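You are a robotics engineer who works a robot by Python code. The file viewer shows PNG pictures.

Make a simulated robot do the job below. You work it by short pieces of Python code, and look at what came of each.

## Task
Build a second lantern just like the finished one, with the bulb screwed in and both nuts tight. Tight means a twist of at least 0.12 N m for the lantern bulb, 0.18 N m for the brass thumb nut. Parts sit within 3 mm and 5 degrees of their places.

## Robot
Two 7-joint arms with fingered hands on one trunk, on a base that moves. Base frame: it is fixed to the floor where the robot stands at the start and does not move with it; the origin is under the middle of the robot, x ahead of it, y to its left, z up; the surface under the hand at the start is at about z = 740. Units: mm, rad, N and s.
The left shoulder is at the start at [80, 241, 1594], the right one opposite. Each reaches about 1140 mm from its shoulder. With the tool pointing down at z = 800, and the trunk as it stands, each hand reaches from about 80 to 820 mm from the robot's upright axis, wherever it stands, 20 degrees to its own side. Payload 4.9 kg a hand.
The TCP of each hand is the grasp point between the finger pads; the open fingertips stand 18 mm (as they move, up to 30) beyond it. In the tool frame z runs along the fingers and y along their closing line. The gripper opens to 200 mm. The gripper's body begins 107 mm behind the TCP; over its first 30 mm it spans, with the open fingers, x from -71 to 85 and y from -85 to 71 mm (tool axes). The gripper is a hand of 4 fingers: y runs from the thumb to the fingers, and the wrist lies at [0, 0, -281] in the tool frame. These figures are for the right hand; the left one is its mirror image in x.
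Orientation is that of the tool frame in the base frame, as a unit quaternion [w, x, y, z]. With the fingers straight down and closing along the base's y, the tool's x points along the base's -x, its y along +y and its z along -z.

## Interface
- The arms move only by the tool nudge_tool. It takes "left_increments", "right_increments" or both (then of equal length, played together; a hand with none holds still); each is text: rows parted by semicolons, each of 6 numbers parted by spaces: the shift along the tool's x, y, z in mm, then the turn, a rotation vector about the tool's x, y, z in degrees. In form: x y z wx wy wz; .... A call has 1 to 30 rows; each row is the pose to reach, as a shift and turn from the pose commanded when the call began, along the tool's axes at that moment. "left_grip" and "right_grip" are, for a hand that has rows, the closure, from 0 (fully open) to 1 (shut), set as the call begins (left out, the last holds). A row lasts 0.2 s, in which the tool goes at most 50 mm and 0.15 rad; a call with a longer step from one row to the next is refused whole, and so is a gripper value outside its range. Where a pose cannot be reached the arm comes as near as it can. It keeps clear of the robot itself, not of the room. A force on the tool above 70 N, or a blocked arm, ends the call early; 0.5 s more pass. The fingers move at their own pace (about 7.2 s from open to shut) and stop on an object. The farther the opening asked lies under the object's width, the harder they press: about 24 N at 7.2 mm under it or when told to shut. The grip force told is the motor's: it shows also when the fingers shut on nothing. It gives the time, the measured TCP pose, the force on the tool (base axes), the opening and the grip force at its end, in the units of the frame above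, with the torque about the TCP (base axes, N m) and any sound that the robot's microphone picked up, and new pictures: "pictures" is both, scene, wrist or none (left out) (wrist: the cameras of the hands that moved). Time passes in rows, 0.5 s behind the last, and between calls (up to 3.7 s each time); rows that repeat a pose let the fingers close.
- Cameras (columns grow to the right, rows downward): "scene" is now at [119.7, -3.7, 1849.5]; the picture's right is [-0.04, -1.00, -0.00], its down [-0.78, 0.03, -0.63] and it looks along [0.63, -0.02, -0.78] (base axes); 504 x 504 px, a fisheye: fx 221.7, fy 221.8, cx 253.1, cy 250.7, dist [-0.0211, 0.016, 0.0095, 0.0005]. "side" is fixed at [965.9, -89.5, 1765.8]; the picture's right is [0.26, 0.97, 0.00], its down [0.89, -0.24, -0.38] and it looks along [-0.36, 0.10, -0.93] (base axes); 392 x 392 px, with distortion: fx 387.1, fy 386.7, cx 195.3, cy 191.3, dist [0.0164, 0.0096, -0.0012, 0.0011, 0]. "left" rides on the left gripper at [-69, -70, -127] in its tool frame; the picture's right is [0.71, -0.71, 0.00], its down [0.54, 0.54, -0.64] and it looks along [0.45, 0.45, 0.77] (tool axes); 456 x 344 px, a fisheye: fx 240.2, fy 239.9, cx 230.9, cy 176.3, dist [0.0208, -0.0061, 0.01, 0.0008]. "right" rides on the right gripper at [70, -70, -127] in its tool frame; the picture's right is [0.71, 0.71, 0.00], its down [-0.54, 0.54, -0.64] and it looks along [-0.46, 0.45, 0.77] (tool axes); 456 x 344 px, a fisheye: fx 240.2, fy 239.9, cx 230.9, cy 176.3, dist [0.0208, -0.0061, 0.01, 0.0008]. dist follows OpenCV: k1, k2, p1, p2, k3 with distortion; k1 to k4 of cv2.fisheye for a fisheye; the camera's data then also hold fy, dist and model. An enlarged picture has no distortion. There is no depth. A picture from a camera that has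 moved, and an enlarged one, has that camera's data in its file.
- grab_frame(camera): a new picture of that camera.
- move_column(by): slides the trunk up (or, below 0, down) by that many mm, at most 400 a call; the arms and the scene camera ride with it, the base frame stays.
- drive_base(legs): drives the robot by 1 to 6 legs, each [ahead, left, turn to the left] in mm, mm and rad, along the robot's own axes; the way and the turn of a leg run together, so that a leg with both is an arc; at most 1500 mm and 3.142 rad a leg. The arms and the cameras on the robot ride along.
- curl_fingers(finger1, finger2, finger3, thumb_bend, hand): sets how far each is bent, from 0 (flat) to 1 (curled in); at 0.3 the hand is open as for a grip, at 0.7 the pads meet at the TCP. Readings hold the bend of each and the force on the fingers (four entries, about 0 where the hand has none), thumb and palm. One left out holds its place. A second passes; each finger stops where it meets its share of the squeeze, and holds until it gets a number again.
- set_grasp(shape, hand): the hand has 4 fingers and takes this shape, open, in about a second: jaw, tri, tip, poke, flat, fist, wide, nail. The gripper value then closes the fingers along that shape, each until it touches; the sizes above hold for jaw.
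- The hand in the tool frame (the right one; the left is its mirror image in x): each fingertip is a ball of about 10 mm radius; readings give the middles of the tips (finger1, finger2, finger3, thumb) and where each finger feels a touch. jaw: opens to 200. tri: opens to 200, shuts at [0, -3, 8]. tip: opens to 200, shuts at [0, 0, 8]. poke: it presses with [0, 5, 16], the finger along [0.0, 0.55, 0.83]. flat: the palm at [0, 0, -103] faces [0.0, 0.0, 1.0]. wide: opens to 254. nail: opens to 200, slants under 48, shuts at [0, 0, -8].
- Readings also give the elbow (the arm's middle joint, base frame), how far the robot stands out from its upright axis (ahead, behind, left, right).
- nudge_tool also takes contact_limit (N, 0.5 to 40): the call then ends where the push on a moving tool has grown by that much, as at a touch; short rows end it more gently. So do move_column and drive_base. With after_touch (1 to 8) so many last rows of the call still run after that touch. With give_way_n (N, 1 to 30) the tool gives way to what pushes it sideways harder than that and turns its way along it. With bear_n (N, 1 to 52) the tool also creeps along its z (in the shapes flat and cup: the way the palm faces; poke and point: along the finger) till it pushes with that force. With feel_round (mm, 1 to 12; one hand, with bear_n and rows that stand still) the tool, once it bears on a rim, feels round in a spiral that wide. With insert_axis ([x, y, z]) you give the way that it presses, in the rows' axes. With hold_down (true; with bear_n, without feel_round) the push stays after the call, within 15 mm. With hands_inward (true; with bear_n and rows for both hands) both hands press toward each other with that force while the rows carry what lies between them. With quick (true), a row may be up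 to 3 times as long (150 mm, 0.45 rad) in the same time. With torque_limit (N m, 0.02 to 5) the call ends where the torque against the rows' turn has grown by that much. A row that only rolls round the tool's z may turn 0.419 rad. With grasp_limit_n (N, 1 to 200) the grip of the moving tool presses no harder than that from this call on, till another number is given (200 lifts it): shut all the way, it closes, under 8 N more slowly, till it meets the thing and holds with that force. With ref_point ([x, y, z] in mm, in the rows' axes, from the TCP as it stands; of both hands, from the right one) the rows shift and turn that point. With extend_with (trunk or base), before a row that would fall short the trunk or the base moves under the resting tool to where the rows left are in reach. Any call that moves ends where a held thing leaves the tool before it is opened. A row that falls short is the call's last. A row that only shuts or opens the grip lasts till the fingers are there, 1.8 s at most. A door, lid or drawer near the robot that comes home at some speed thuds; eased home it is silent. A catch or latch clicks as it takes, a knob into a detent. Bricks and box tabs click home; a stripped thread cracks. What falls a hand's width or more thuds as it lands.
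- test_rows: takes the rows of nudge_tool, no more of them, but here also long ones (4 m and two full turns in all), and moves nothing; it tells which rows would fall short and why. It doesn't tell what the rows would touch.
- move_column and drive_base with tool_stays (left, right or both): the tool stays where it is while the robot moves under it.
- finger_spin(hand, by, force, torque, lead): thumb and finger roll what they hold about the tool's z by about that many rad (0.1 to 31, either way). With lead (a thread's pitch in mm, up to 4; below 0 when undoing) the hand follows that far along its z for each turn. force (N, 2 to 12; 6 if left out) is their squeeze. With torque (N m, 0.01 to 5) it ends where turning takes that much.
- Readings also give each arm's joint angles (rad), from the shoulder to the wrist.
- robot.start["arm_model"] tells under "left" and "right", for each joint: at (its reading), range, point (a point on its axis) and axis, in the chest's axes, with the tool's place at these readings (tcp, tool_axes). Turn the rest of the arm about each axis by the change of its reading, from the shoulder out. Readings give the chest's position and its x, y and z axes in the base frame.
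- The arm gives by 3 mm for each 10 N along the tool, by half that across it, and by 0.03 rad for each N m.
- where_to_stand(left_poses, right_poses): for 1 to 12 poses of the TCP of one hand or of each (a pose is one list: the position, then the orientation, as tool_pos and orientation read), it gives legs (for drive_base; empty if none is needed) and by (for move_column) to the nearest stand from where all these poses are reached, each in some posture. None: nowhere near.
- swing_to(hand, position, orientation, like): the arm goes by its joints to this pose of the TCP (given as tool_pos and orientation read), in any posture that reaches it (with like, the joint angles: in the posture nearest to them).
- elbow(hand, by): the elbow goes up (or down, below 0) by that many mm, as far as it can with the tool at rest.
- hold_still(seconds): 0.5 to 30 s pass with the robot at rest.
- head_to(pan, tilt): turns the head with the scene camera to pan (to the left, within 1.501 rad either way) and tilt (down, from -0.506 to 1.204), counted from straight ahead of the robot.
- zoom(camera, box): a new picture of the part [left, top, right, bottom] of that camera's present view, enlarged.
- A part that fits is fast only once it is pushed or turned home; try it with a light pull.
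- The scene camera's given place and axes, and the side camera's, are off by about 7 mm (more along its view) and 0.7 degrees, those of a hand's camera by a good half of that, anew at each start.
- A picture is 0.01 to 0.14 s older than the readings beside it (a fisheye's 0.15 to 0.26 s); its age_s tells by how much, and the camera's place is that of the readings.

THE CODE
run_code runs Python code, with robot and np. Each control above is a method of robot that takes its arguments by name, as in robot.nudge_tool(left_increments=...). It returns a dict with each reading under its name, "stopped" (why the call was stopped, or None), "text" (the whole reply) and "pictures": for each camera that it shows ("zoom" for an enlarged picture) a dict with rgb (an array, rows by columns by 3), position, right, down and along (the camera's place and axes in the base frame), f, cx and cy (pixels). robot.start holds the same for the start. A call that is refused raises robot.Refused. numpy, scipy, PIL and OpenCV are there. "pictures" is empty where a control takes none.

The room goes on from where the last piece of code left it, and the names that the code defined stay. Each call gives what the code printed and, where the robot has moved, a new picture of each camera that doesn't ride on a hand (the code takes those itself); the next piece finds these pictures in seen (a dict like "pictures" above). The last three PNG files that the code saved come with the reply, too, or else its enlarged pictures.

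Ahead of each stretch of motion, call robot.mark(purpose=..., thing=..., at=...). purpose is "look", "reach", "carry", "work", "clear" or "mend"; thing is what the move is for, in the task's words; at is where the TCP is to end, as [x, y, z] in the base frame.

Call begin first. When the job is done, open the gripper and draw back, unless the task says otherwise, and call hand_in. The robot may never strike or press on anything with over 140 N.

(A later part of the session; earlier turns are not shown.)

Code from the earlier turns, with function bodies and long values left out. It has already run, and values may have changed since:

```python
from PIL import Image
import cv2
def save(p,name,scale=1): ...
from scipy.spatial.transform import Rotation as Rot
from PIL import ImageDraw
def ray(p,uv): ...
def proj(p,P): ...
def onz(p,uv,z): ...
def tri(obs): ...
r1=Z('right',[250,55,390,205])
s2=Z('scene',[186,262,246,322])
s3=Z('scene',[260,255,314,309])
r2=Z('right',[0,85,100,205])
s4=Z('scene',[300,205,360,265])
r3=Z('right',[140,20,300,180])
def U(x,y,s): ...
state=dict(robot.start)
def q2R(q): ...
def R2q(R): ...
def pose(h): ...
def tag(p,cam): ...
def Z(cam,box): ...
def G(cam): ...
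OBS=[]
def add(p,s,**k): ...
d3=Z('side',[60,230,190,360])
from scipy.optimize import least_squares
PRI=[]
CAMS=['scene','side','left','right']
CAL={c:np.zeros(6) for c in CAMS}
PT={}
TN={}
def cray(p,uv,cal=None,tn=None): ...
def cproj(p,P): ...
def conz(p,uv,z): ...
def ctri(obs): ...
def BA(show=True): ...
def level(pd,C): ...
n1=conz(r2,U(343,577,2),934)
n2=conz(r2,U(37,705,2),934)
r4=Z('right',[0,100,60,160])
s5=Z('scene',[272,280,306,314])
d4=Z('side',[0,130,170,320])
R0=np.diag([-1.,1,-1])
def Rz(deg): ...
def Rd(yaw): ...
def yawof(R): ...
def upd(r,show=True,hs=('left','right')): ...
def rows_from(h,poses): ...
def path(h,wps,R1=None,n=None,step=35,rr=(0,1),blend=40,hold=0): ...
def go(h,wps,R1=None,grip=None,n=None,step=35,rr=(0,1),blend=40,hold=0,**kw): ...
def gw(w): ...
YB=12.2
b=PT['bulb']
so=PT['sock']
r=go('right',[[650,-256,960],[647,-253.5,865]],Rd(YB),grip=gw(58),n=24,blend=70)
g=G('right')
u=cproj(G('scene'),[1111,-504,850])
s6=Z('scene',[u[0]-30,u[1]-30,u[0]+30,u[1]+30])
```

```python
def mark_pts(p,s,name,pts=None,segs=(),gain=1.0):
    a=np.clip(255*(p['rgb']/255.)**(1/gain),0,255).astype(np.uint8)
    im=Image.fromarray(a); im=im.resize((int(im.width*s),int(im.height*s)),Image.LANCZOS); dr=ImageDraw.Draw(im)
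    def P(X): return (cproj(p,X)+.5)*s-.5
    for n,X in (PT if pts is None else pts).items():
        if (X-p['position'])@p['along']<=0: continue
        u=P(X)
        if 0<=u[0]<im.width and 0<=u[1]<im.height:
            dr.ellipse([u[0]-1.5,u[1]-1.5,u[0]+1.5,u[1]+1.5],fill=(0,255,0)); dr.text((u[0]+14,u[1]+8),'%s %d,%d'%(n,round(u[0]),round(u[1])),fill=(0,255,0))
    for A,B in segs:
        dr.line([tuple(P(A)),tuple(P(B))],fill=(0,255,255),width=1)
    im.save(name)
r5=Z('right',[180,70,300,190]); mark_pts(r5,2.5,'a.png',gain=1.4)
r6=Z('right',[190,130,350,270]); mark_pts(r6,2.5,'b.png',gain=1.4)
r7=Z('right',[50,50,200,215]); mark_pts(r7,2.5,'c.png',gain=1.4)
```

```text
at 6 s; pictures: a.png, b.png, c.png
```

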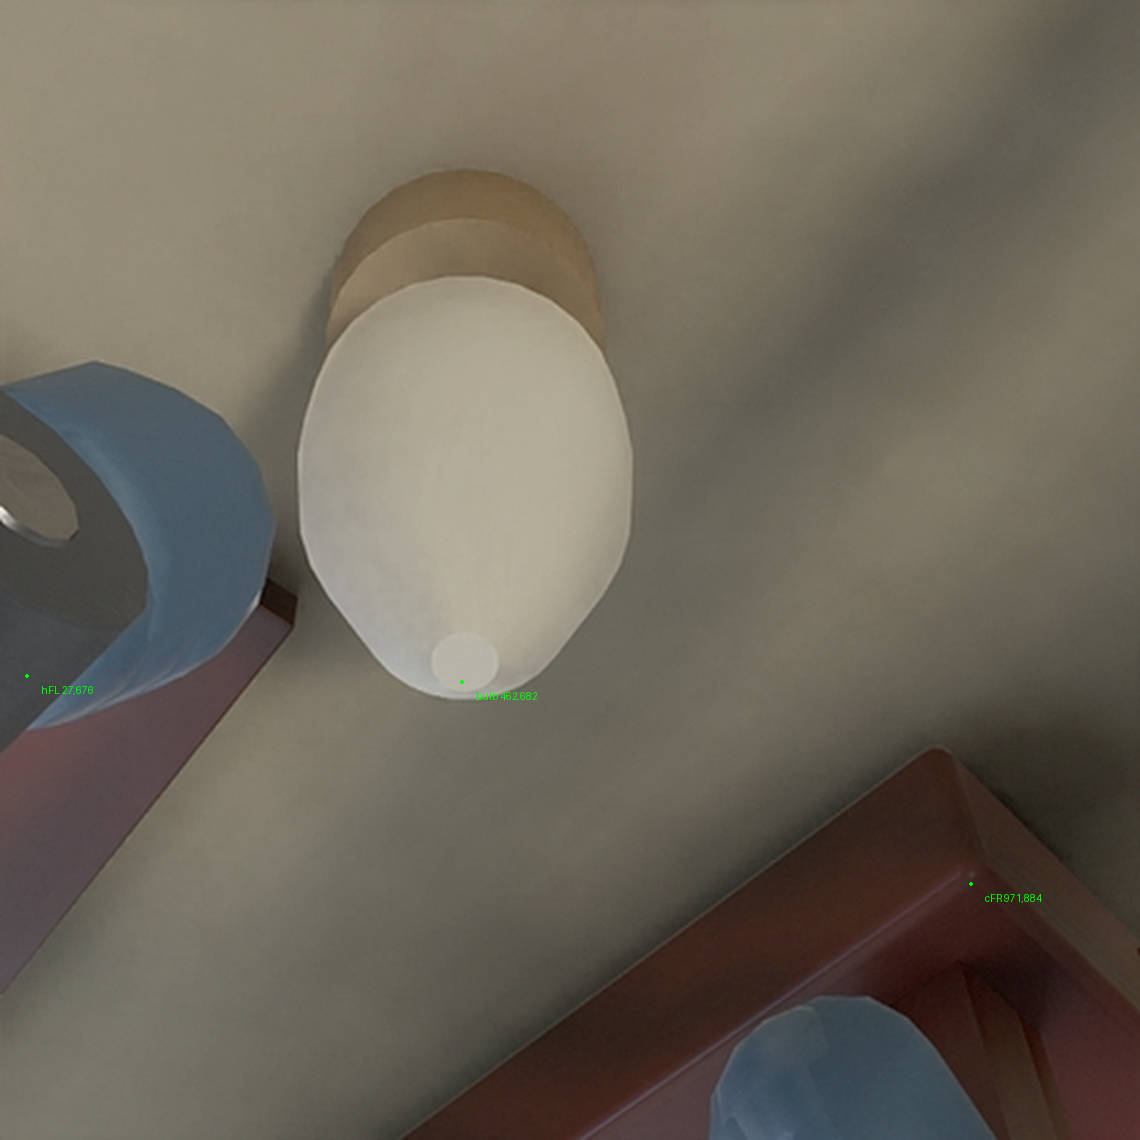

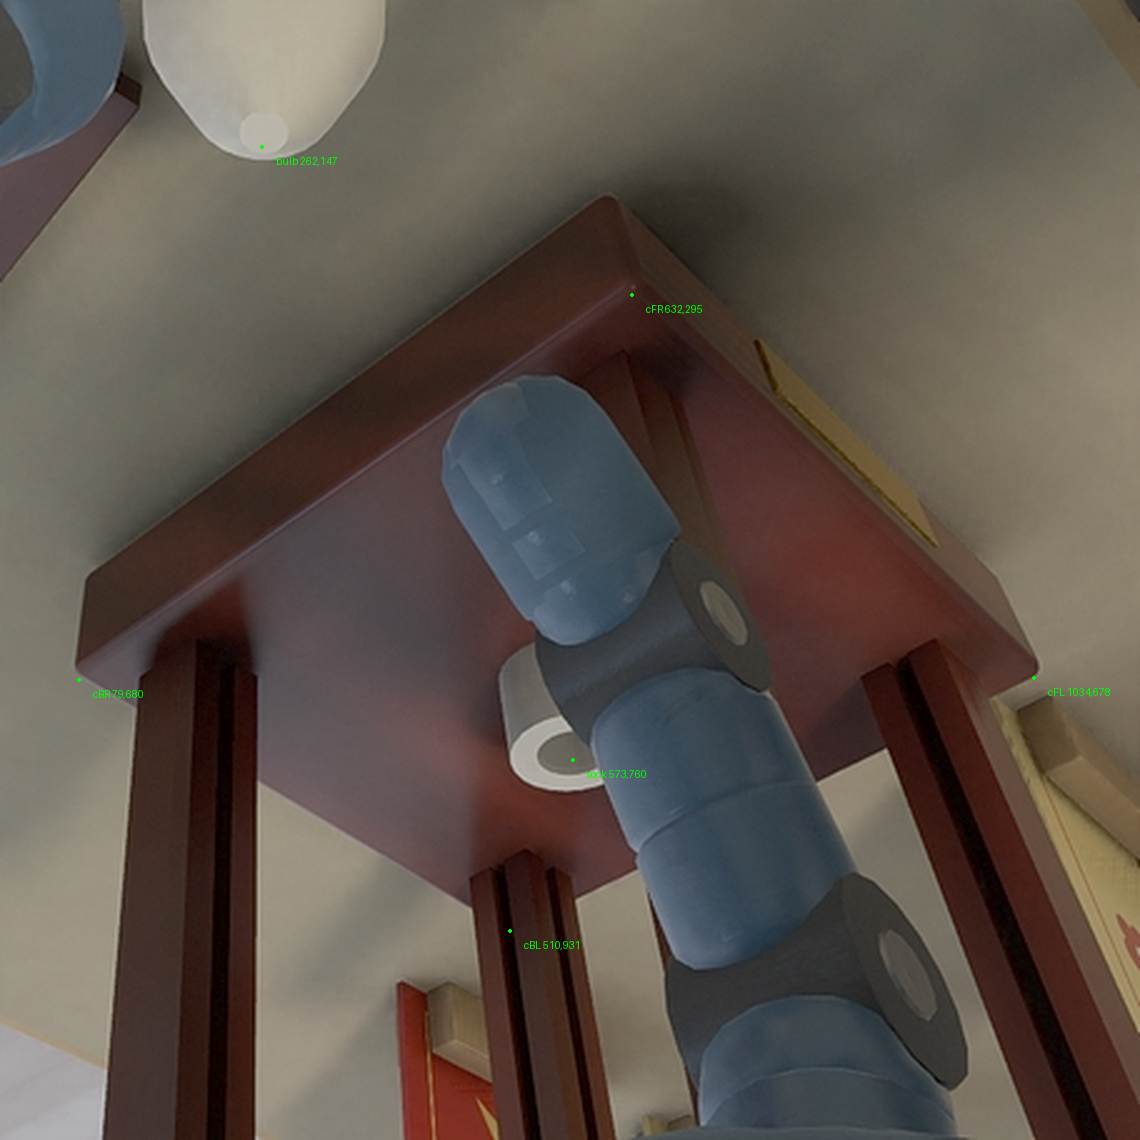

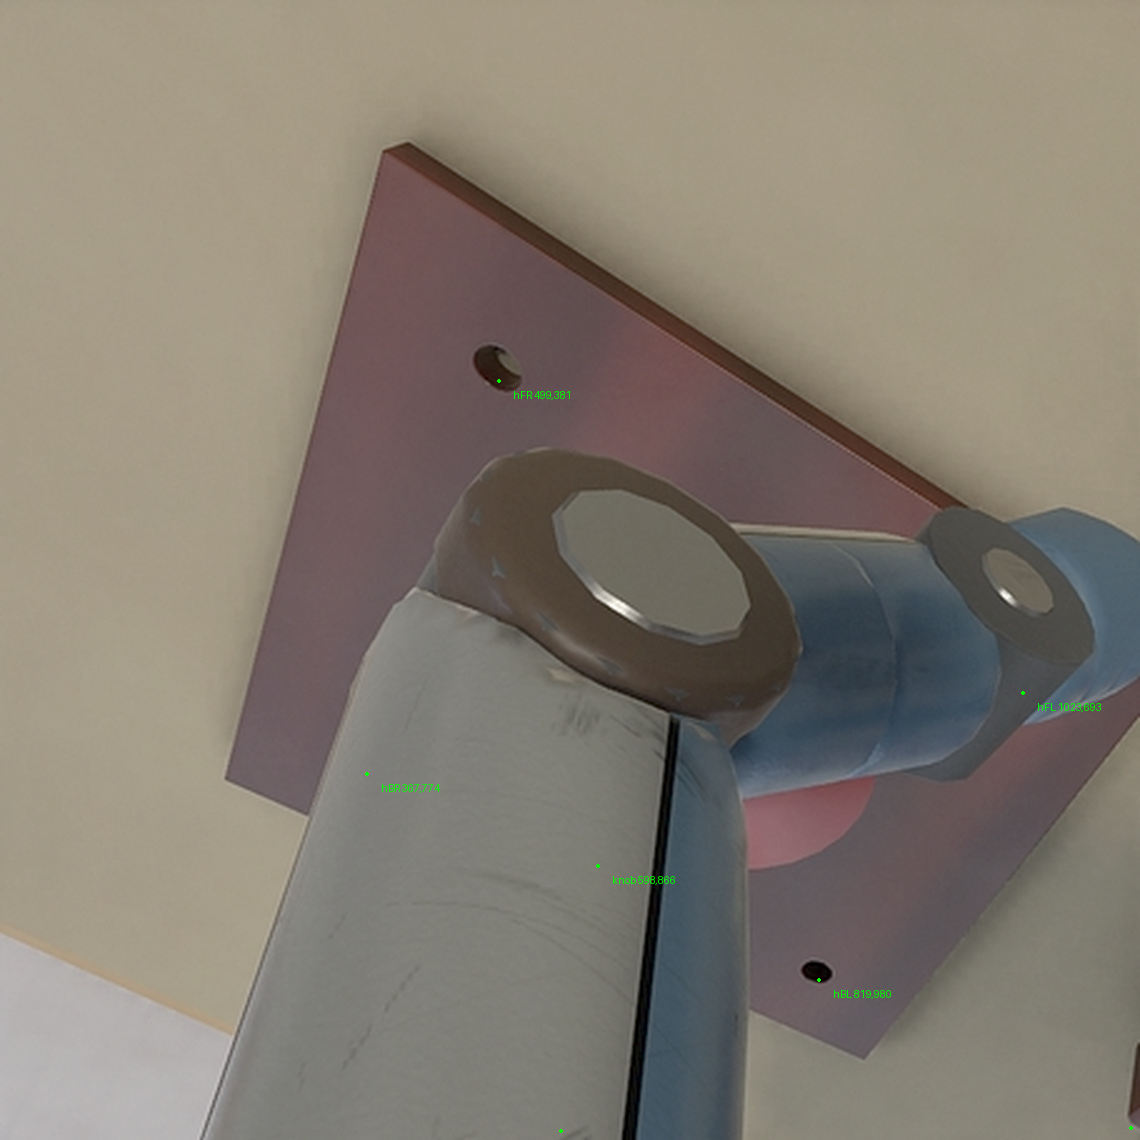

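```python
add(r5,2.5,bulb=(465,661),cFR=(973,871))
add(r6,2.5,sock=(572,753),cBR=(77,667),cFL=(1038,668))
add(r7,2.5,hFR=(497,368),hBL=(817,972))
BA()
def tips(h):
    p,R=pose(h); return [p+R@np.array(t) for t in state[h+'_fingertips']]
def ball(p,c,r,n=36):
    d=c-p['position']; d/=np.linalg.norm(d); a=np.cross(d,[0.3,0.2,1]); a/=np.linalg.norm(a); b_=np.cross(d,a)
    P=[c+r*(np.cos(t)*a+np.sin(t)*b_) for t in np.linspace(0,2*np.pi,n+1)]
    return list(zip(P[:-1],P[1:]))
def circ(c,r,R=np.eye(3),n=36):
    P=[np.array(c)+R@np.array([r*np.cos(t),r*np.sin(t),0]) for t in np.linspace(0,2*np.pi,n+1)]
    return list(zip(P[:-1],P[1:]))
T=tips('right'); b=PT['bulb']
r8=Z('right',[150,80,320,250])
mark_pts(r8,2.5,'a.png',{'f2':T[1],'th':T[3],'bulb':b},ball(r8,T[1],10)+ball(r8,T[3],10)+circ(b-[0,0,40],18.5),gain=1.4)
sd=G('side'); u=cproj(sd,pose('right')[0]); d5=Z('side',[u[0]-65,u[1]-65,u[0]+65,u[1]+65])
mark_pts(d5,3,'b.png',{str(i):T[i] for i in range(4)},sum([ball(d5,t,10) for t in T],[]),gain=1.4)
TL=tips('left'); u=cproj(sd,pose('left')[0]); d6=Z('side',[u[0]-70,u[1]-70,u[0]+70,u[1]+70])
mark_pts(d6,3,'c.png',{str(i):TL[i] for i in range(4)},sum([ball(d6,t,10) for t in TL],[]),gain=1.4)
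```

```text
A1 [611.5   22.73 876.63] sd [2.4 2.5 2.8] res [0.4 0.8 0.6]
A2 [590.5  120.84 876.75] sd [2.6 2.6 2.8] res [0.4 0.5 0.8]
B1 [583.77 150.53 876.67] sd [2.7 2.7 2.9] res [0.3 0.3]
B2 [563.07 248.12 876.68] sd [2.9 2.9 2.9] res [0.2 0.2 0.2]
C1 [807.15  65.21 876.73] sd [2.6 2.6 2.9] res [0.7 0.8]
D1 [780.   193.06 876.73] sd [2.8 2.8 2.9] res [0.5 2.2 0.6]
D2 [758.67 290.65 876.66] sd [3.  3.  2.9] res [0.8 0.4]
bulb [ 649.02 -256.32  828.65] sd [2.2 2.3 2.9] res [0.2 0.6 0.4 0.2]
cBL [739.96   3.29 778.2 ] sd [2.5 2.5 3. ] res [0.6 0.5]
cBR [ 771.7  -140.82  778.17] sd [2.4 2.4 3. ] res [0.3 0.5 0.7]
cFL [596.24 -27.76 778.45] sd [2.4 2.5 3. ] res [1.1 0.7 0.7]
cFR [ 627.56 -171.73  779.07] sd [2.3 2.3 3. ] res [0.5 0.5 0.4 0.3]
hBL [ 824.19 -212.24  754.41] sd [2.4 2.4 3.1] res [0.1 0.1 0.1 0.2]
hBR [ 862.18 -315.66  754.43] sd [2.4 2.5 3.1] res [0.3 0.1 0.2]
hFL [ 720.72 -250.2   754.4 ] sd [2.3 2.3 3.1] res [0.3 0.3 0.2]
hFR [ 758.46 -353.72  754.42] sd [2.3 2.3 3.1] res [0.2 0.4 0.2]
knob [ 791.25 -283.08  801.82] sd [2.4 2.4 3.1] res [0.1 0.2 0.1]
nut1 [ 922.22 -147.87  761.73] sd [2.5 2.6 3.1] res [0.1 0.2 0.1]
nut2 [ 924.8  -213.49  761.74] sd [2.5 2.6 3.1] res [0.1 0.1 0.1]
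pBL [725.83 -19.07 917.62] sd [2.4 2.4 2.8] res [0.2 0.  0.2]
pFR [ 641.66 -150.32  917.76] sd [2.2 2.3 2.8] res [0.3 0.2 0.1]
sBR [ 749.46 -126.8   932.84] sd [2.3 2.3 2.8] res [0.5 0.1 0.5]
sFL [618.17 -42.51 932.83] sd [2.3 2.4 2.8] res [0.3 0.3]
sock [683.88 -84.67 800.51] sd [2.3 2.4 2.9] res [0.3 0.5 0.4 0.5]
scene [ -1.69 -13.62  -4.38] [-0.28 -0.52 -1.29]
side [3.69 3.4  2.55] [-0.05  0.41 -0.37]
left [-0.15  1.71 -2.4 ] [ 0.14  0.09 -0.21]
right [-2.69 -2.93  1.77] [-0.35 -0.11 -0.09]
at 6 s; pictures: a.png, b.png, c.png
```

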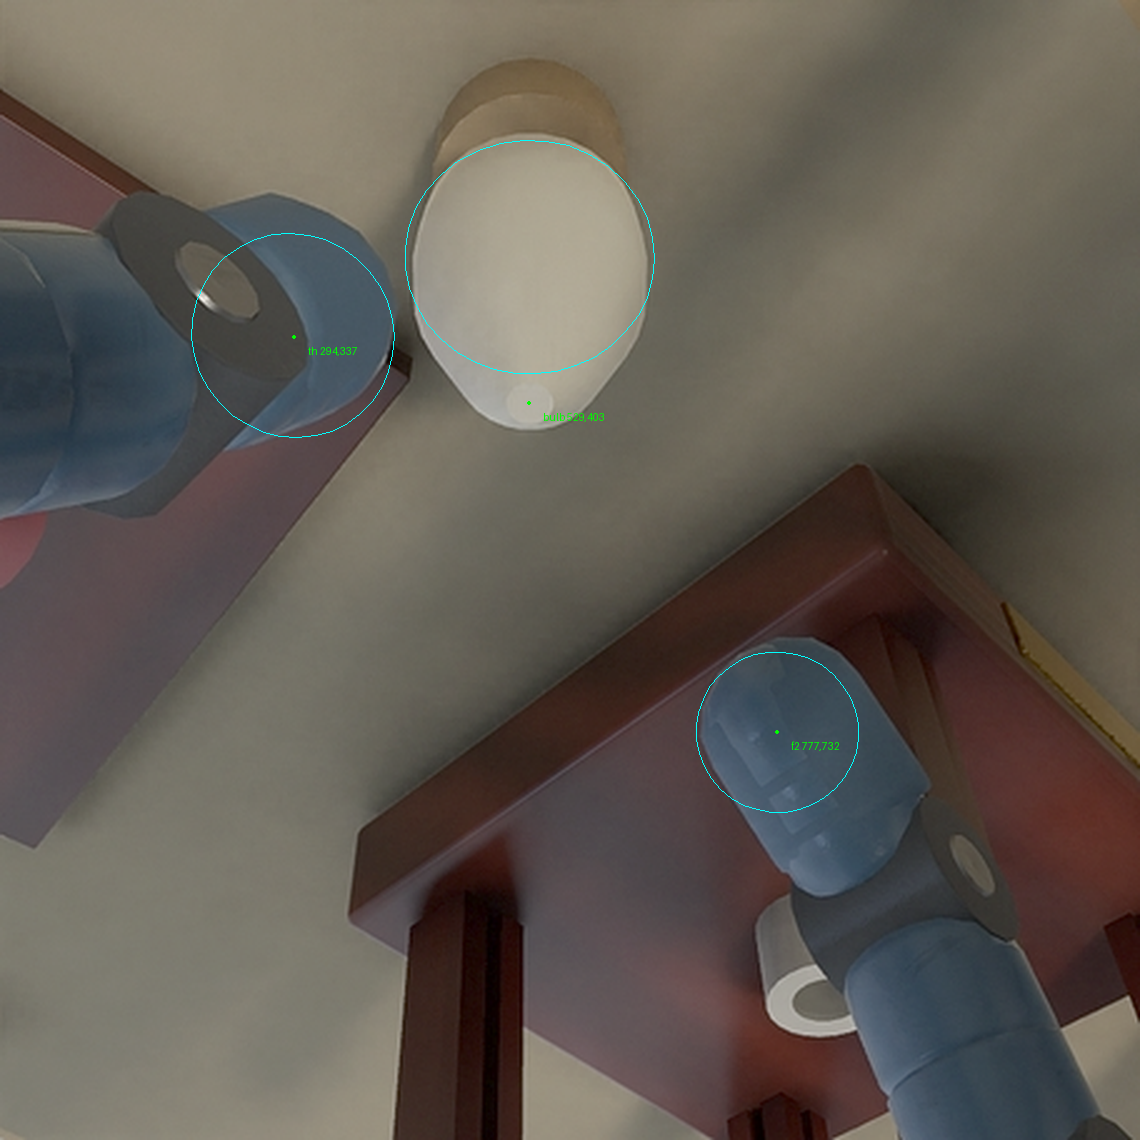

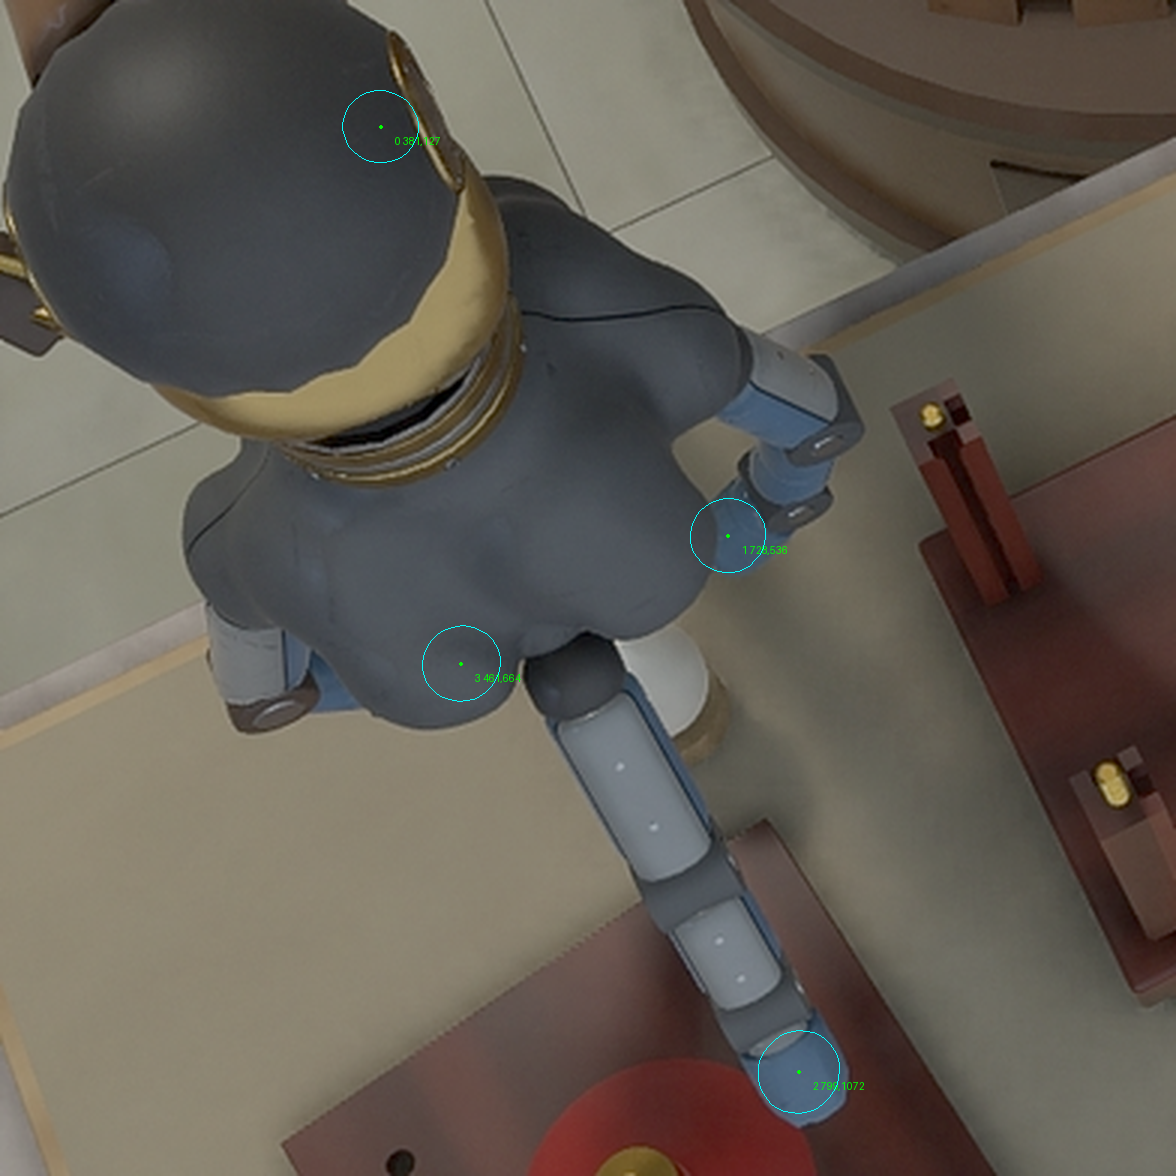

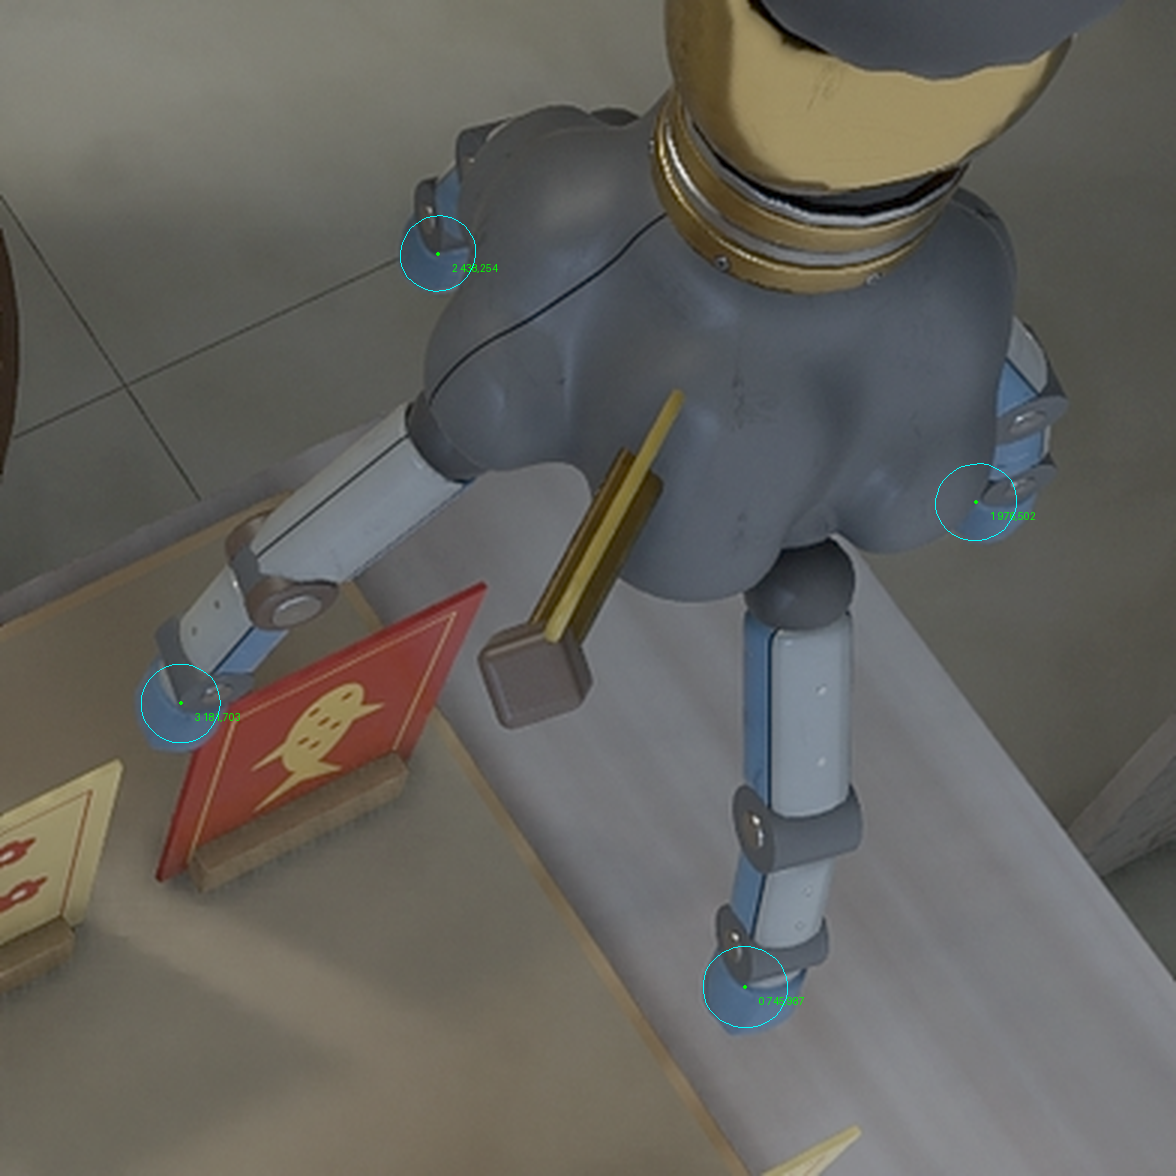

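```python
def grid(ps,s,name,gain=1.4):
    ims=[]
    for p in ps:
        a=np.clip(255*(p['rgb']/255.)**(1/gain),0,255).astype(np.uint8); im=Image.fromarray(a); ims.append(im.resize((s,s),Image.LANCZOS))
    o=Image.new('RGB',(2*s,s*((len(ims)+1)//2)))
    for i,im in enumerate(ims): o.paste(im,((i%2)*s,(i//2)*s))
    o.save(name)
def Zc(cam,u,v,r): return Z(cam,[u-r,v-r,u+r,v+r])
gl=[Zc('left',80,85,45),Zc('left',378,85,45),Zc('left',145,248,30),Zc('left',318,255,33)]; grid(gl,570,'a.png')
sc=G('scene')
ur=cproj(sc,pose('right')[0]+[-30,0,30]); ul=cproj(sc,pose('left')[0]+[0,-50,30])
gr=[Zc('right',145,118,52),Zc('right',305,235,40),Zc('scene',*ur,24),Zc('scene',*ul,24)]; grid(gr,570,'b.png')
```

```text
at 6 s; pictures: a.png, b.png
```

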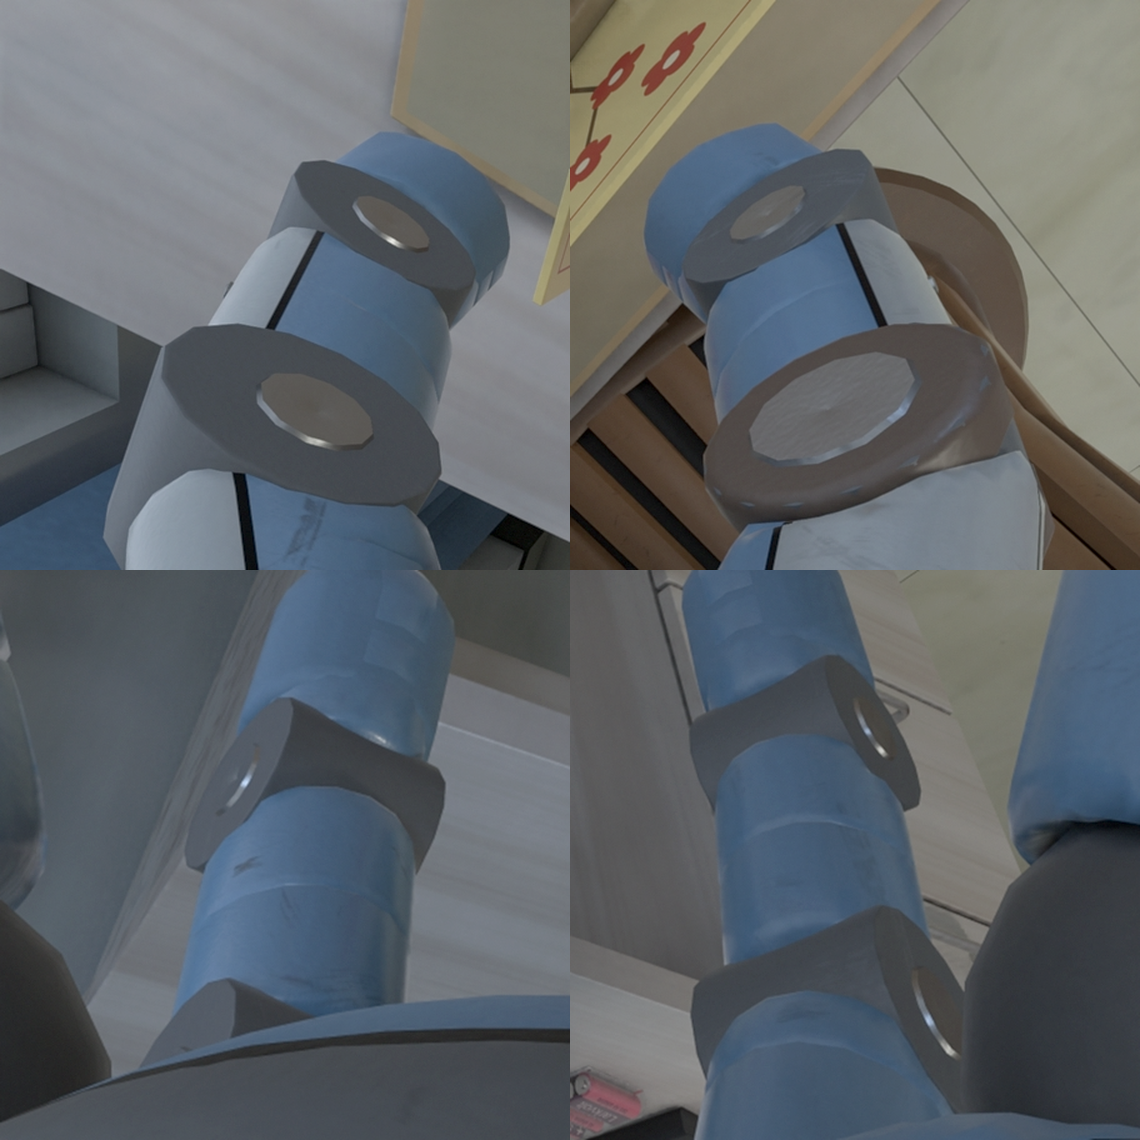

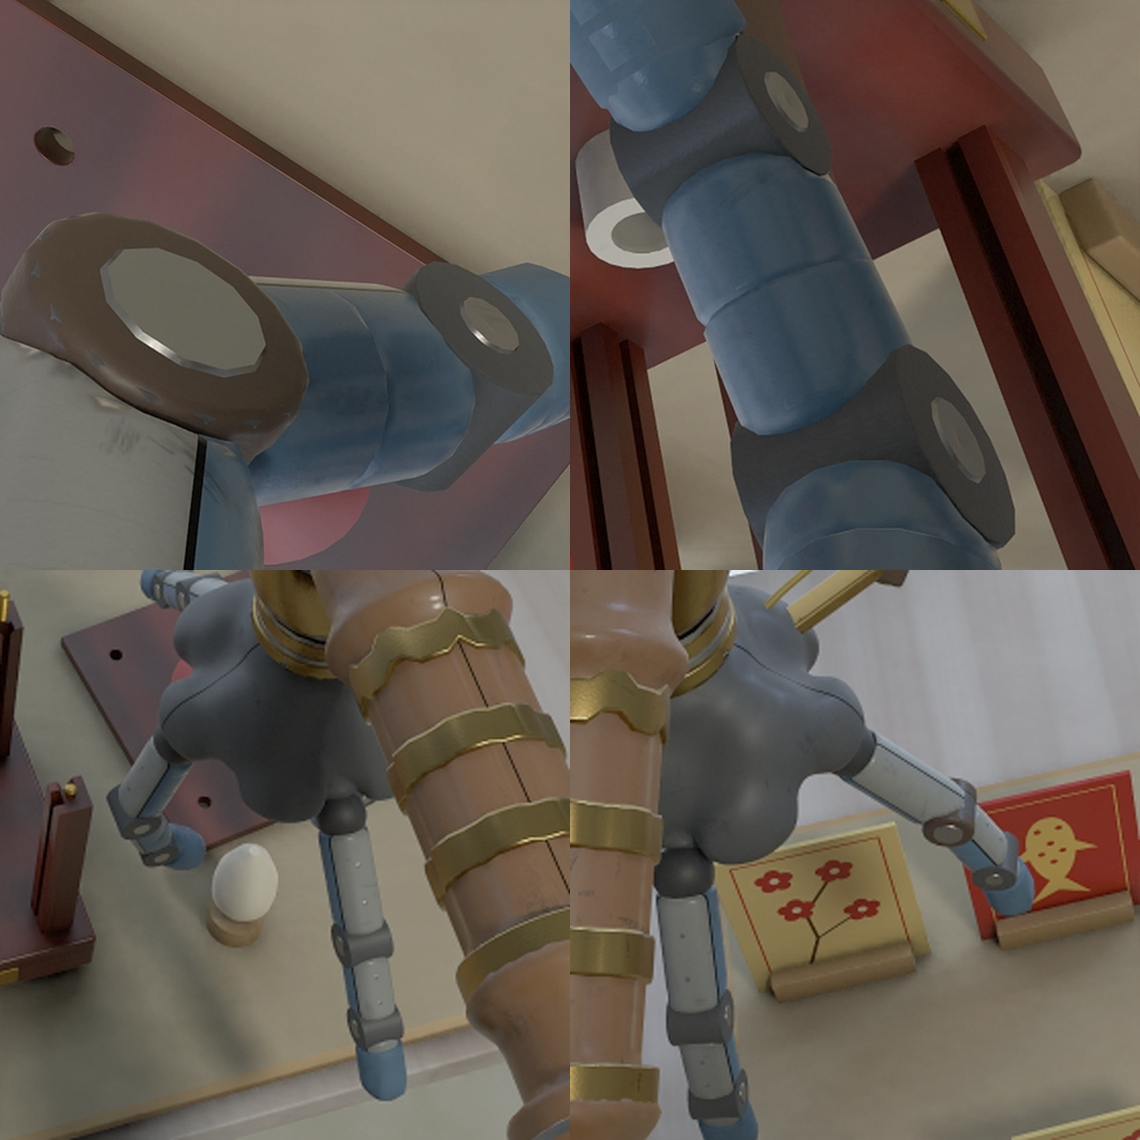

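```python
FD={'right':{'f1':[1,0,0],'f2':[0,1,0],'f3':[-1,0,0],'th':[0,-1,0]},'left':{'f1':[-1,0,0],'f2':[0,1,0],'f3':[1,0,0],'th':[0,-1,0]}}
TOBS=[]; HP={'wD':12.,'wP':13.,'wPt':14.}
def hub(p,s,h,st,f,**k):
    for j,(x,y) in k.items():
        TOBS.append((p,U(x,y,s),h,st,f,j))
        HP.setdefault('r'+j+st,90.); HP.setdefault('z'+j+st,-30.)
sh=570/456; ss=570/504
hub(gl[0],sh,'left','o','f1',D=(392,221),P=(318,408)); hub(gl[1],sh,'left','o','th',D=(197,211),P=(259,406))
hub(gl[2],sh,'left','o','f2',D=(238,208)); hub(gl[3],sh,'left','o','f3',D=(307,155),P=(372,440))
hub(d6,3,'left','o','f1',P=(755,828),D=(734,941)); hub(d6,3,'left','o','th',P=(298,607),D=(222,691)); hub(d6,3,'left','o','f2',P=(1027,420),D=(1016,490)); hub(d6,3,'left','o','f3',D=(429,217))
hub(s2,2,'left','o','th',P=(455,187),D=(527,263)); hub(s2,2,'left','o','f3',P=(100,485),D=(122,606))
hub(gr[0],sh,'right','c','th',P=(187,308),D=(491,323)); hub(gr[1],sh,'right','c','f2',D=(218,100),P=(392,438))
hub(gr[2],ss,'right','c','f2',P=(141,258),D=(159,287)); hub(d5,3,'right','c','f2',P=(826,443),D=(802,512)); hub(d5,3,'right','c','th',P=(277,712))
hub(r1,2.5,'right','o','f1',D=(998,44)); hub(r2,2,'right','o','th',P=(715,268))
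add(gr[2],ss,hBL=(116,85),hFL=(204,232),pFR=(70,218),bulb=(256,281)); add(gr[3],ss,C1=(557,203),D1=(322,254))
def BA(show=True):
    names=[n for n in sorted(set(o[0] for o in OBS)) if sum(o[0]==n for o in OBS)>1]
    ob=[o for o in OBS if o[0] in names]; hn=sorted(HP)
    al=[(p,uv) for n,p,uv in ob]+[(t[0],t[1]) for t in TOBS]; N=len(ob)
    keys=sorted(set((p['cam'],p['t']) for p,uv in al if p['cam']!='side')|set((t[2],t[0]['t']) for t in TOBS)); nk=len(keys)
    O=np.array([ray(p,uv)[0] for p,uv in al]); D=np.array([ray(p,uv)[1] for p,uv in al])
    RM=np.array([p['Rm'] for p,uv in al]); F=np.array([min(p['f'],1800 if p['cam'] in('scene','side') else 900) for n,p,uv in ob])
    ci=np.array([CAMS.index(p['cam']) for p,uv in al]); pi=np.array([names.index(n) for n,p,uv in ob])
    ki=np.array([keys.index((p['cam'],p['t'])) if p['cam']!='side' else nk for p,uv in al])
    TP=np.array([t[0]['poses'][t[2]][0] for t in TOBS]); TR=np.array([t[0]['poses'][t[2]][1] for t in TOBS])
    tk=np.array([keys.index((t[2],t[0]['t'])) for t in TOBS]); TC=np.array([[70 if t[2]=='right' else -70,-70,-127.] for t in TOBS])
    E=np.array([FD[t[2]][t[4]] for t in TOBS],float); La=np.cross(E,[0,0,1.])
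    La*=np.sign(np.einsum('ni,ni->n',np.einsum('nji,nj->ni',TR,O[N:]-TP),La))[:,None]
    ir=[hn.index('r'+t[5]+t[3]) for t in TOBS]; iz=[hn.index('z'+t[5]+t[3]) for t in TOBS]
    iw=[hn.index('wD' if t[5]=='D' else 'wPt' if t[4]=='th' else 'wP') for t in TOBS]
    sg=np.array([[7,7,7,.012,.012,.012]]*2+[[4,4,4,.007,.007,.007]]*2); sk=np.array([.3,.3,.3,.001,.001,.001])
    P0=np.array([PT[n] if n in PT else ctri([(p,uv) for m,p,uv in ob if m==n])[0] for n in names]); a=24+6*nk; a2=a+len(hn)
    def unp(x): return x[:24].reshape(4,6)*sg, np.vstack([x[24:a].reshape(nk,6)*sk,np.zeros(6)]), x[a:a2], x[a2:].reshape(-1,3)
    def f(x):
        C,K,H,P=unp(x); c=C[ci]+K[ki]
        o=O+np.einsum('nij,nj->ni',RM,c[:,:3]); d=Rot.from_rotvec(np.einsum('nij,nj->ni',RM,c[:,3:])).apply(D)
        v=P[pi]-o[:N]; v/=np.linalg.norm(v,axis=1)[:,None]
        r=np.cross(v,d[:N])*F[:,None]/0.6
        X=E*H[ir][:,None]+La*H[iw][:,None]+np.outer(H[iz],[0,0,1]); X=X+K[tk,:3]+np.cross(K[tk,3:],X-TC)
        r2=np.cross(TP+np.einsum('nij,nj->ni',TR,X)-o[N:],d[N:])/0.3
        pd=dict(zip(names,P))
        return np.concatenate([r.ravel(),r2.ravel(),x[:a]]+[np.atleast_1d(g(pd,dict(zip(CAMS,C)))) for g in PRI])
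    x0=np.concatenate([(np.array([CAL[c] for c in CAMS])/sg).ravel(),np.zeros(6*nk),[HP[k] for k in hn],P0.ravel()])
    s=least_squares(f,x0,loss='soft_l1',f_scale=3)
    C,K,H,P=unp(s.x); cov=np.linalg.inv(s.jac.T@s.jac); sd=np.sqrt(np.diag(cov))[a2:].reshape(-1,3)
    for c,v in zip(CAMS,C): CAL[c]=v
    for k,v in zip(keys,K): TN[k]=v
    for k,v in zip(hn,H): HP[k]=float(v)
    r=np.linalg.norm(s.fun[:3*len(al)].reshape(-1,3),axis=1)
    for i,n in enumerate(names):
        PT[n]=P[i]
        if show is True or (show and n in show): print(n,P[i],'sd',sd[i].round(1),'res',(r[:N][pi==i]*.6).round(1))
    print('hub res',(r[N:]*.3).round(1)); print({k:round(v,1) for k,v in HP.items()})
    for c in CAMS: print(c,CAL[c][:3],np.degrees(CAL[c][3:]))
BA()
```

```text
A1 [612.51  22.37 878.71] sd [0.4 0.4 2.6] res [0.3 0.9 0.6]
A2 [591.93 119.92 878.83] sd [0.4 0.4 2.6] res [0.4 0.6 0.9]
B1 [585.3  149.45 878.76] sd [0.5 0.4 2.6] res [0.4 0.4]
B2 [565.05 246.5  878.77] sd [0.5 0.5 2.6] res [0.1 0.2 0.1]
C1 [807.18  64.46 878.81] sd [0.5 0.4 2.6] res [0.5 1.1 1.1]
D1 [780.59 191.31 878.83] sd [0.5 0.4 2.6] res [1.  2.4 0.9 0.9]
D2 [759.71 288.53 878.75] sd [0.5 0.6 2.6] res [0.6 0.3]
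bulb [ 649.46 -256.15  829.98] sd [0.4 0.4 2.6] res [0.3 0.3 0.9 0.2 1. ]
cBL [740.51   2.57 780.38] sd [0.5 0.4 2.7] res [0.7 0.6]
cBR [ 771.79 -140.95  780.31] sd [0.5 0.5 2.7] res [0.4 0.6 0.9]
cFL [596.83 -27.81 780.94] sd [0.5 0.5 2.7] res [1.7 0.8 0.8]
cFR [ 628.02 -171.43  780.99] sd [0.4 0.4 2.7] res [0.8 0.2 0.5 0.2]
hBL [ 823.89 -212.46  756.36] sd [0.5 0.5 2.7] res [0.2 0.4 0.5 0.3 0.7]
hBR [ 861.52 -315.42  756.36] sd [0.6 0.6 2.7] res [0.1 0.1 0.2]
hFL [ 720.73 -249.88  756.32] sd [0.5 0.5 2.7] res [0.4 0.3 0.1 0.3]
hFR [ 758.15 -353.31  756.32] sd [0.5 0.6 2.7] res [0.4 0.4 0.5]
knob [ 790.93 -282.77  803.57] sd [0.5 0.5 2.8] res [0.2 0.3 0.2]
nut1 [ 921.58 -148.39  763.91] sd [0.6 0.5 2.8] res [0.3 0.4 0.1]
nut2 [ 924.01 -213.77  763.91] sd [0.6 0.5 2.8] res [0.3 0.2 0.2]
pBL [726.08 -19.53 919.48] sd [0.4 0.4 2.6] res [0.1 0.1 0.3]
pFR [ 642.05 -149.96  919.45] sd [0.3 0.3 2.6] res [0.4 0.3 0.5 0.1]
sBR [ 749.41 -126.87  934.59] sd [0.3 0.4 2.6] res [0.7 0.3 0.9]
sFL [618.94 -42.56 934.6 ] sd [0.4 0.4 2.6] res [0.4 0.4]
sock [684.35 -84.76 802.73] sd [0.4 0.4 2.7] res [0.3 0.4 0.6 0.5]
hub res [0.1 0.2 0.4 0.6 0.1 0.2 0.1 0.2 0.3 0.2 0.2 0.5 1.1 0.4 0.4 0.4 0.6 0.4
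 1.7 7.6 0.4 0.3 0.9 0.7 0.9 0.7 0.5 0.6 0.1]
{'wD': 9.7, 'wP': 10.6, 'wPt': 10.8, 'rDo': 105.9, 'zDo': -18.3, 'rPo': 92.5, 'zPo': -57.2, 'rPc': 74.8, 'zPc': -47.2, 'rDc': 58.9, 'zDc': -8.5}
scene [  2.2  -10.88  -8.26] [-0.35 -0.54 -1.51]
side [-0.61  2.71  1.21] [-0.05  0.2  -0.51]
left [ 0.1  -0.44 -3.13] [ 0.02 -0.09  0.05]
right [-3.31 -3.5   0.55] [-0.49 -0.04 -0.04]
at 6 s; pictures: none, as the robot has not moved
```

```python
def hubpos(t):
    p,uv,h,st,f,j=t; o,d=cray(p,uv); P,R=p['poses'][h]; o=R.T@(o-P); d=R.T@d
    E=np.array(FD[h][f],float); La=np.cross(E,[0,0,1.]); La*=np.sign(o@La); w=HP['wD' if j=='D' else 'wP']
    X=o+d*(w-o@La)/(d@La); return X
for t in TOBS:
    if t[2]=='right': print(t[0]['cam'],t[3:],hubpos(t))
TOBS=[(t[0],t[1],t[2],'ct',t[4],t[5]) if (t[3]=='c' and t[4]=='th') else t for t in TOBS]
for k in('rP','zP','rD','zD'): HP[k+'ct']=HP[k+'c']
BA(['bulb','sock','A1','knob'])
```

```text
right ('c', 'th', 'P') [ 10.59 -76.42 -46.63]
right ('c', 'th', 'D') [  9.74 -51.84 -12.95]
right ('c', 'f2', 'D') [ 9.74 59.66 -8.2 ]
right ('c', 'f2', 'P') [ 10.59  75.39 -47.09]
scene ('c', 'f2', 'P') [ 10.59  73.99 -47.58]
scene ('c', 'f2', 'D') [ 9.74 59.88 -9.25]
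side ('c', 'f2', 'P') [-10.59  74.02 -48.26]
side ('c', 'f2', 'D') [-9.74 59.72 -8.74]
side ('c', 'th', 'P') [-10.59 -75.26 -47.08]
right ('o', 'f1', 'D') [105.45  -9.74 -19.05]
right ('o', 'th', 'P') [ 10.59 -92.66 -56.52]
A1 [612.54  21.65 877.37] sd [0.4 0.4 2.6] res [0.3 0.9 0.6]
bulb [ 649.42 -257.39  829.27] sd [0.4 0.5 2.6] res [0.2 0.2 0.8 0.2 1.3]
knob [ 791.5  -284.26  802.15] sd [0.5 0.6 2.8] res [0.2 0.2 0.1]
sock [684.67 -85.78 801.13] sd [0.4 0.5 2.7] res [0.3 0.5 0.5 0.5]
hub res [0.1 0.2 0.5 0.7 0.2 0.2 0.  0.2 0.2 0.2 0.2 0.4 1.1 0.3 0.4 0.4 0.5 0.4
 0.1 0.  0.1 0.5 0.1 0.2 0.2 0.  0.1 0.6 0.2]
{'wD': 9.8, 'wP': 10.8, 'wPt': 10.8, 'rDo': 106.3, 'zDo': -17.3, 'rPo': 93.0, 'zPo': -56.4, 'rPc': 72.6, 'zPc': -46.7, 'rDc': 58.1, 'zDc': -7.5, 'rPct': 77.3, 'zPct': -46.0, 'rDct': 52.8, 'zDct': -12.0}
scene [  0.38 -12.57  -6.75] [-0.32 -0.56 -1.48]
side [1.34 0.48 2.68] [ 0.02  0.24 -0.51]
left [-0.27 -0.9  -2.58] [-0.02 -0.07  0.05]
right [-3.13 -4.    1.12] [-0.36 -0.06  0.04]
at 6 s; pictures: none, as the robot has not moved
```

```python
b=PT['bulb']
sil=np.array([(465,276),(505,280),(545,293),(580,320),(605,357),(622,405),(633,458),(631,515),(620,562),(585,615),(550,665),(520,687),(490,697),(465,699),(440,697),(410,686),(382,664),(345,613),(312,562),(300,515),(298,465),(308,408),(325,358),(350,322),(385,294),(425,279)],np.float32)
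for dz in range(0,70,4):
    rr=0
    for r_ in np.arange(1,25,.1):
        if all(cv2.pointPolygonTest(sil,tuple(map(float,(cproj(r5,A)+.5)*2.5-.5)),False)>=0 for A,B in circ(b-[0,0,dz],r_,n=24)): rr=r_
        else: break
    print(dz,round(b[2]-dz,1),round(rr,1))
```

```text
0 829.3 3.9
4 825.3 6.4
8 821.3 8.8
12 817.3 10.6
16 813.3 12.0
20 809.3 13.4
24 805.3 14.7
28 801.3 16.0
32 797.3 16.7
36 793.3 16.9
40 789.3 16.8
44 785.3 16.7
48 781.3 16.3
52 777.3 14.8
56 773.3 13.3
60 769.3 11.7
64 765.3 10.2
68 761.3 8.7
at 6 s; pictures: none, as the robot has not moved
```

```python
r=go('right',[[649.4,-256.9,800.5]],Rd(YB),grip=gw(48),step=20)
T=tips('right'); print(T[1],T[3],(T[1]+T[3])/2)
r9=Z('right',[150,85,320,255])
mark_pts(r9,2.5,'a.png',{'f2':T[1],'th':T[3],'bulb':b,'cFR':PT['cFR']},ball(r9,T[1],10)+ball(r9,T[3],10)+circ(b-[0,0,37],17),gain=1.4)
```

```text
t 8.1 stopped: None
right [ 648.9 -256.2  800.9] yaw 12.06 z [   -2.     -0.2 -1000. ] F [-0.7, -0.3, 0.4] M [-0.02, -0.01, -0.01] w 49.0 gf 0.1 [0.0, 0.1, 0.0, 0.0, 0.0, 0.0]
  right joints allow a turn about the tool's z of : [4.887, -1.92]
[ 642.12 -223.08  792.91] [ 656.11 -288.1   792.59] [ 649.11 -255.59  792.75]
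at 8 s; pictures: scene, side, a.png
```

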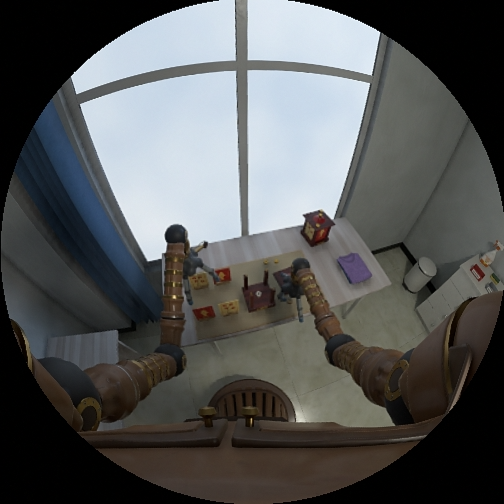

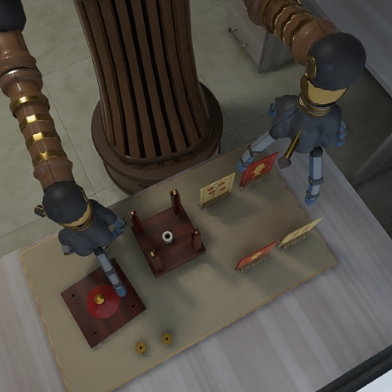

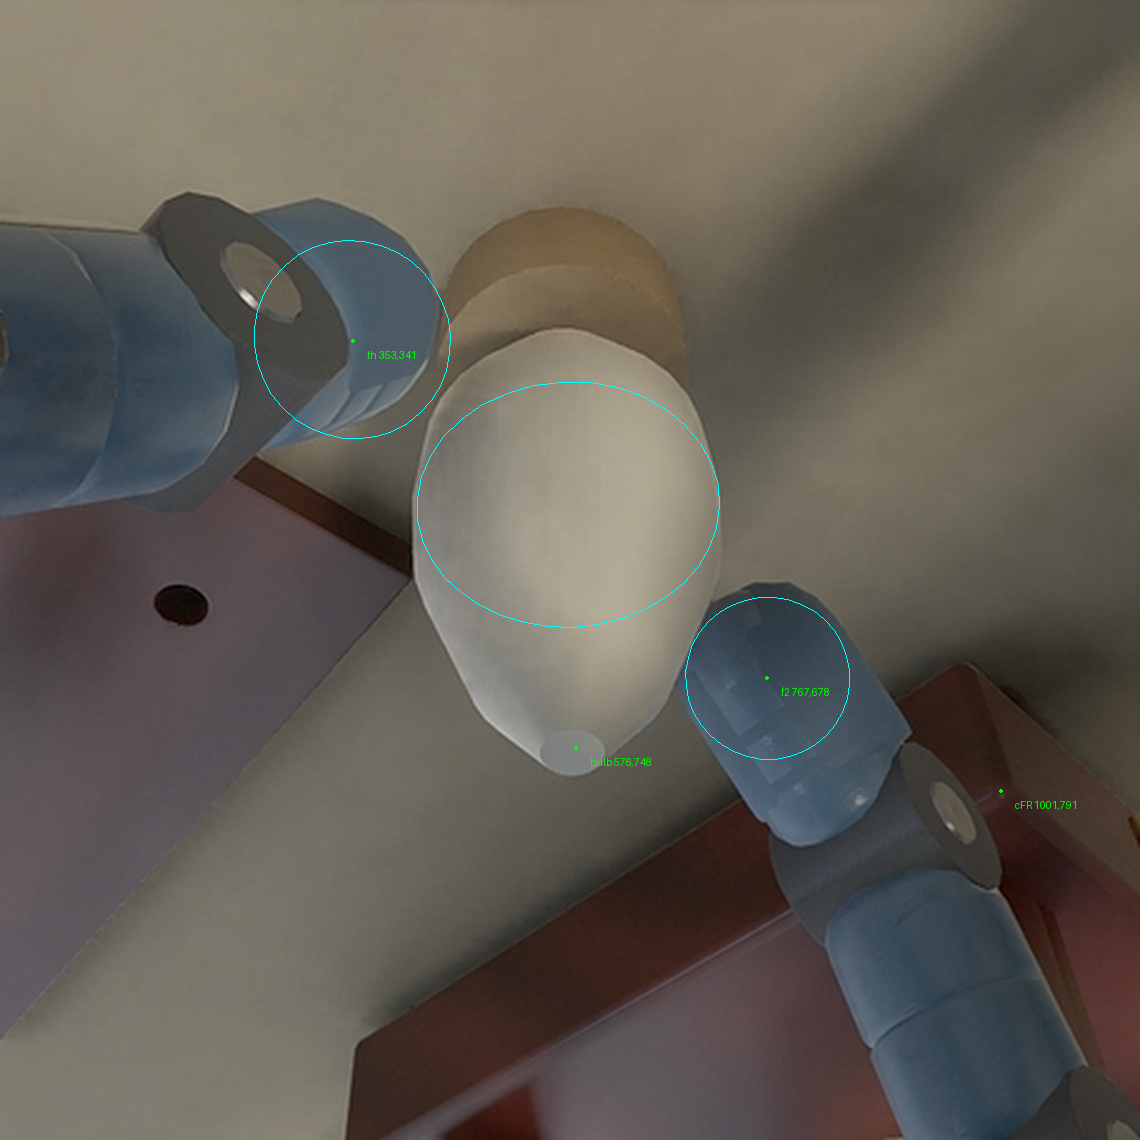

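```python
add(r9,2.5,bulb=(572,752),hFL=(181,605))
def rel(h,d,**kw): return go(h,[pose(h)[0]+np.array(d,float)],**kw)
r=rel('right',[0.6,-0.7,0],n=2,hold=4,grip=1,grasp_limit_n=10)
print(r['right_fingertips'])
r10=Z('right',[150,85,320,255]); T=tips('right')
mark_pts(r10,2.5,'a.png',{'f2':T[1],'th':T[3],'bulb':b,'hFL':PT['hFL']},circ(b-[0,0,37],17),gain=1.4)
```

```text
t 10.5 stopped: None
right [ 648.9 -257.3  800.1] yaw 12.06 z [   -2.     -0.2 -1000. ] F [0.2, -0.3, -0.6] M [0.02, 0.0, 0.0] w 32.1 gf 10.2 [0.0, 8.4, 0.0, 0.0, 8.3, 0.0]
  left_mean force : [-0.19, -0.37, -0.25]
  right_mean force : [-0.31, -0.08, 0.52]
  right_touch : [None, [-1.4, 16.7, 6.7], None, [-1.2, -17.0, 6.7]]
  right joints allow a turn about the tool's z of : [4.887, -1.92]
[[120.0, 0.0, 4.9], [0.4, 23.7, 6.9], [-118.0, -0.1, 6.2], [0.3, -24.9, 6.6]]
at 11 s; pictures: scene, side, a.png
```

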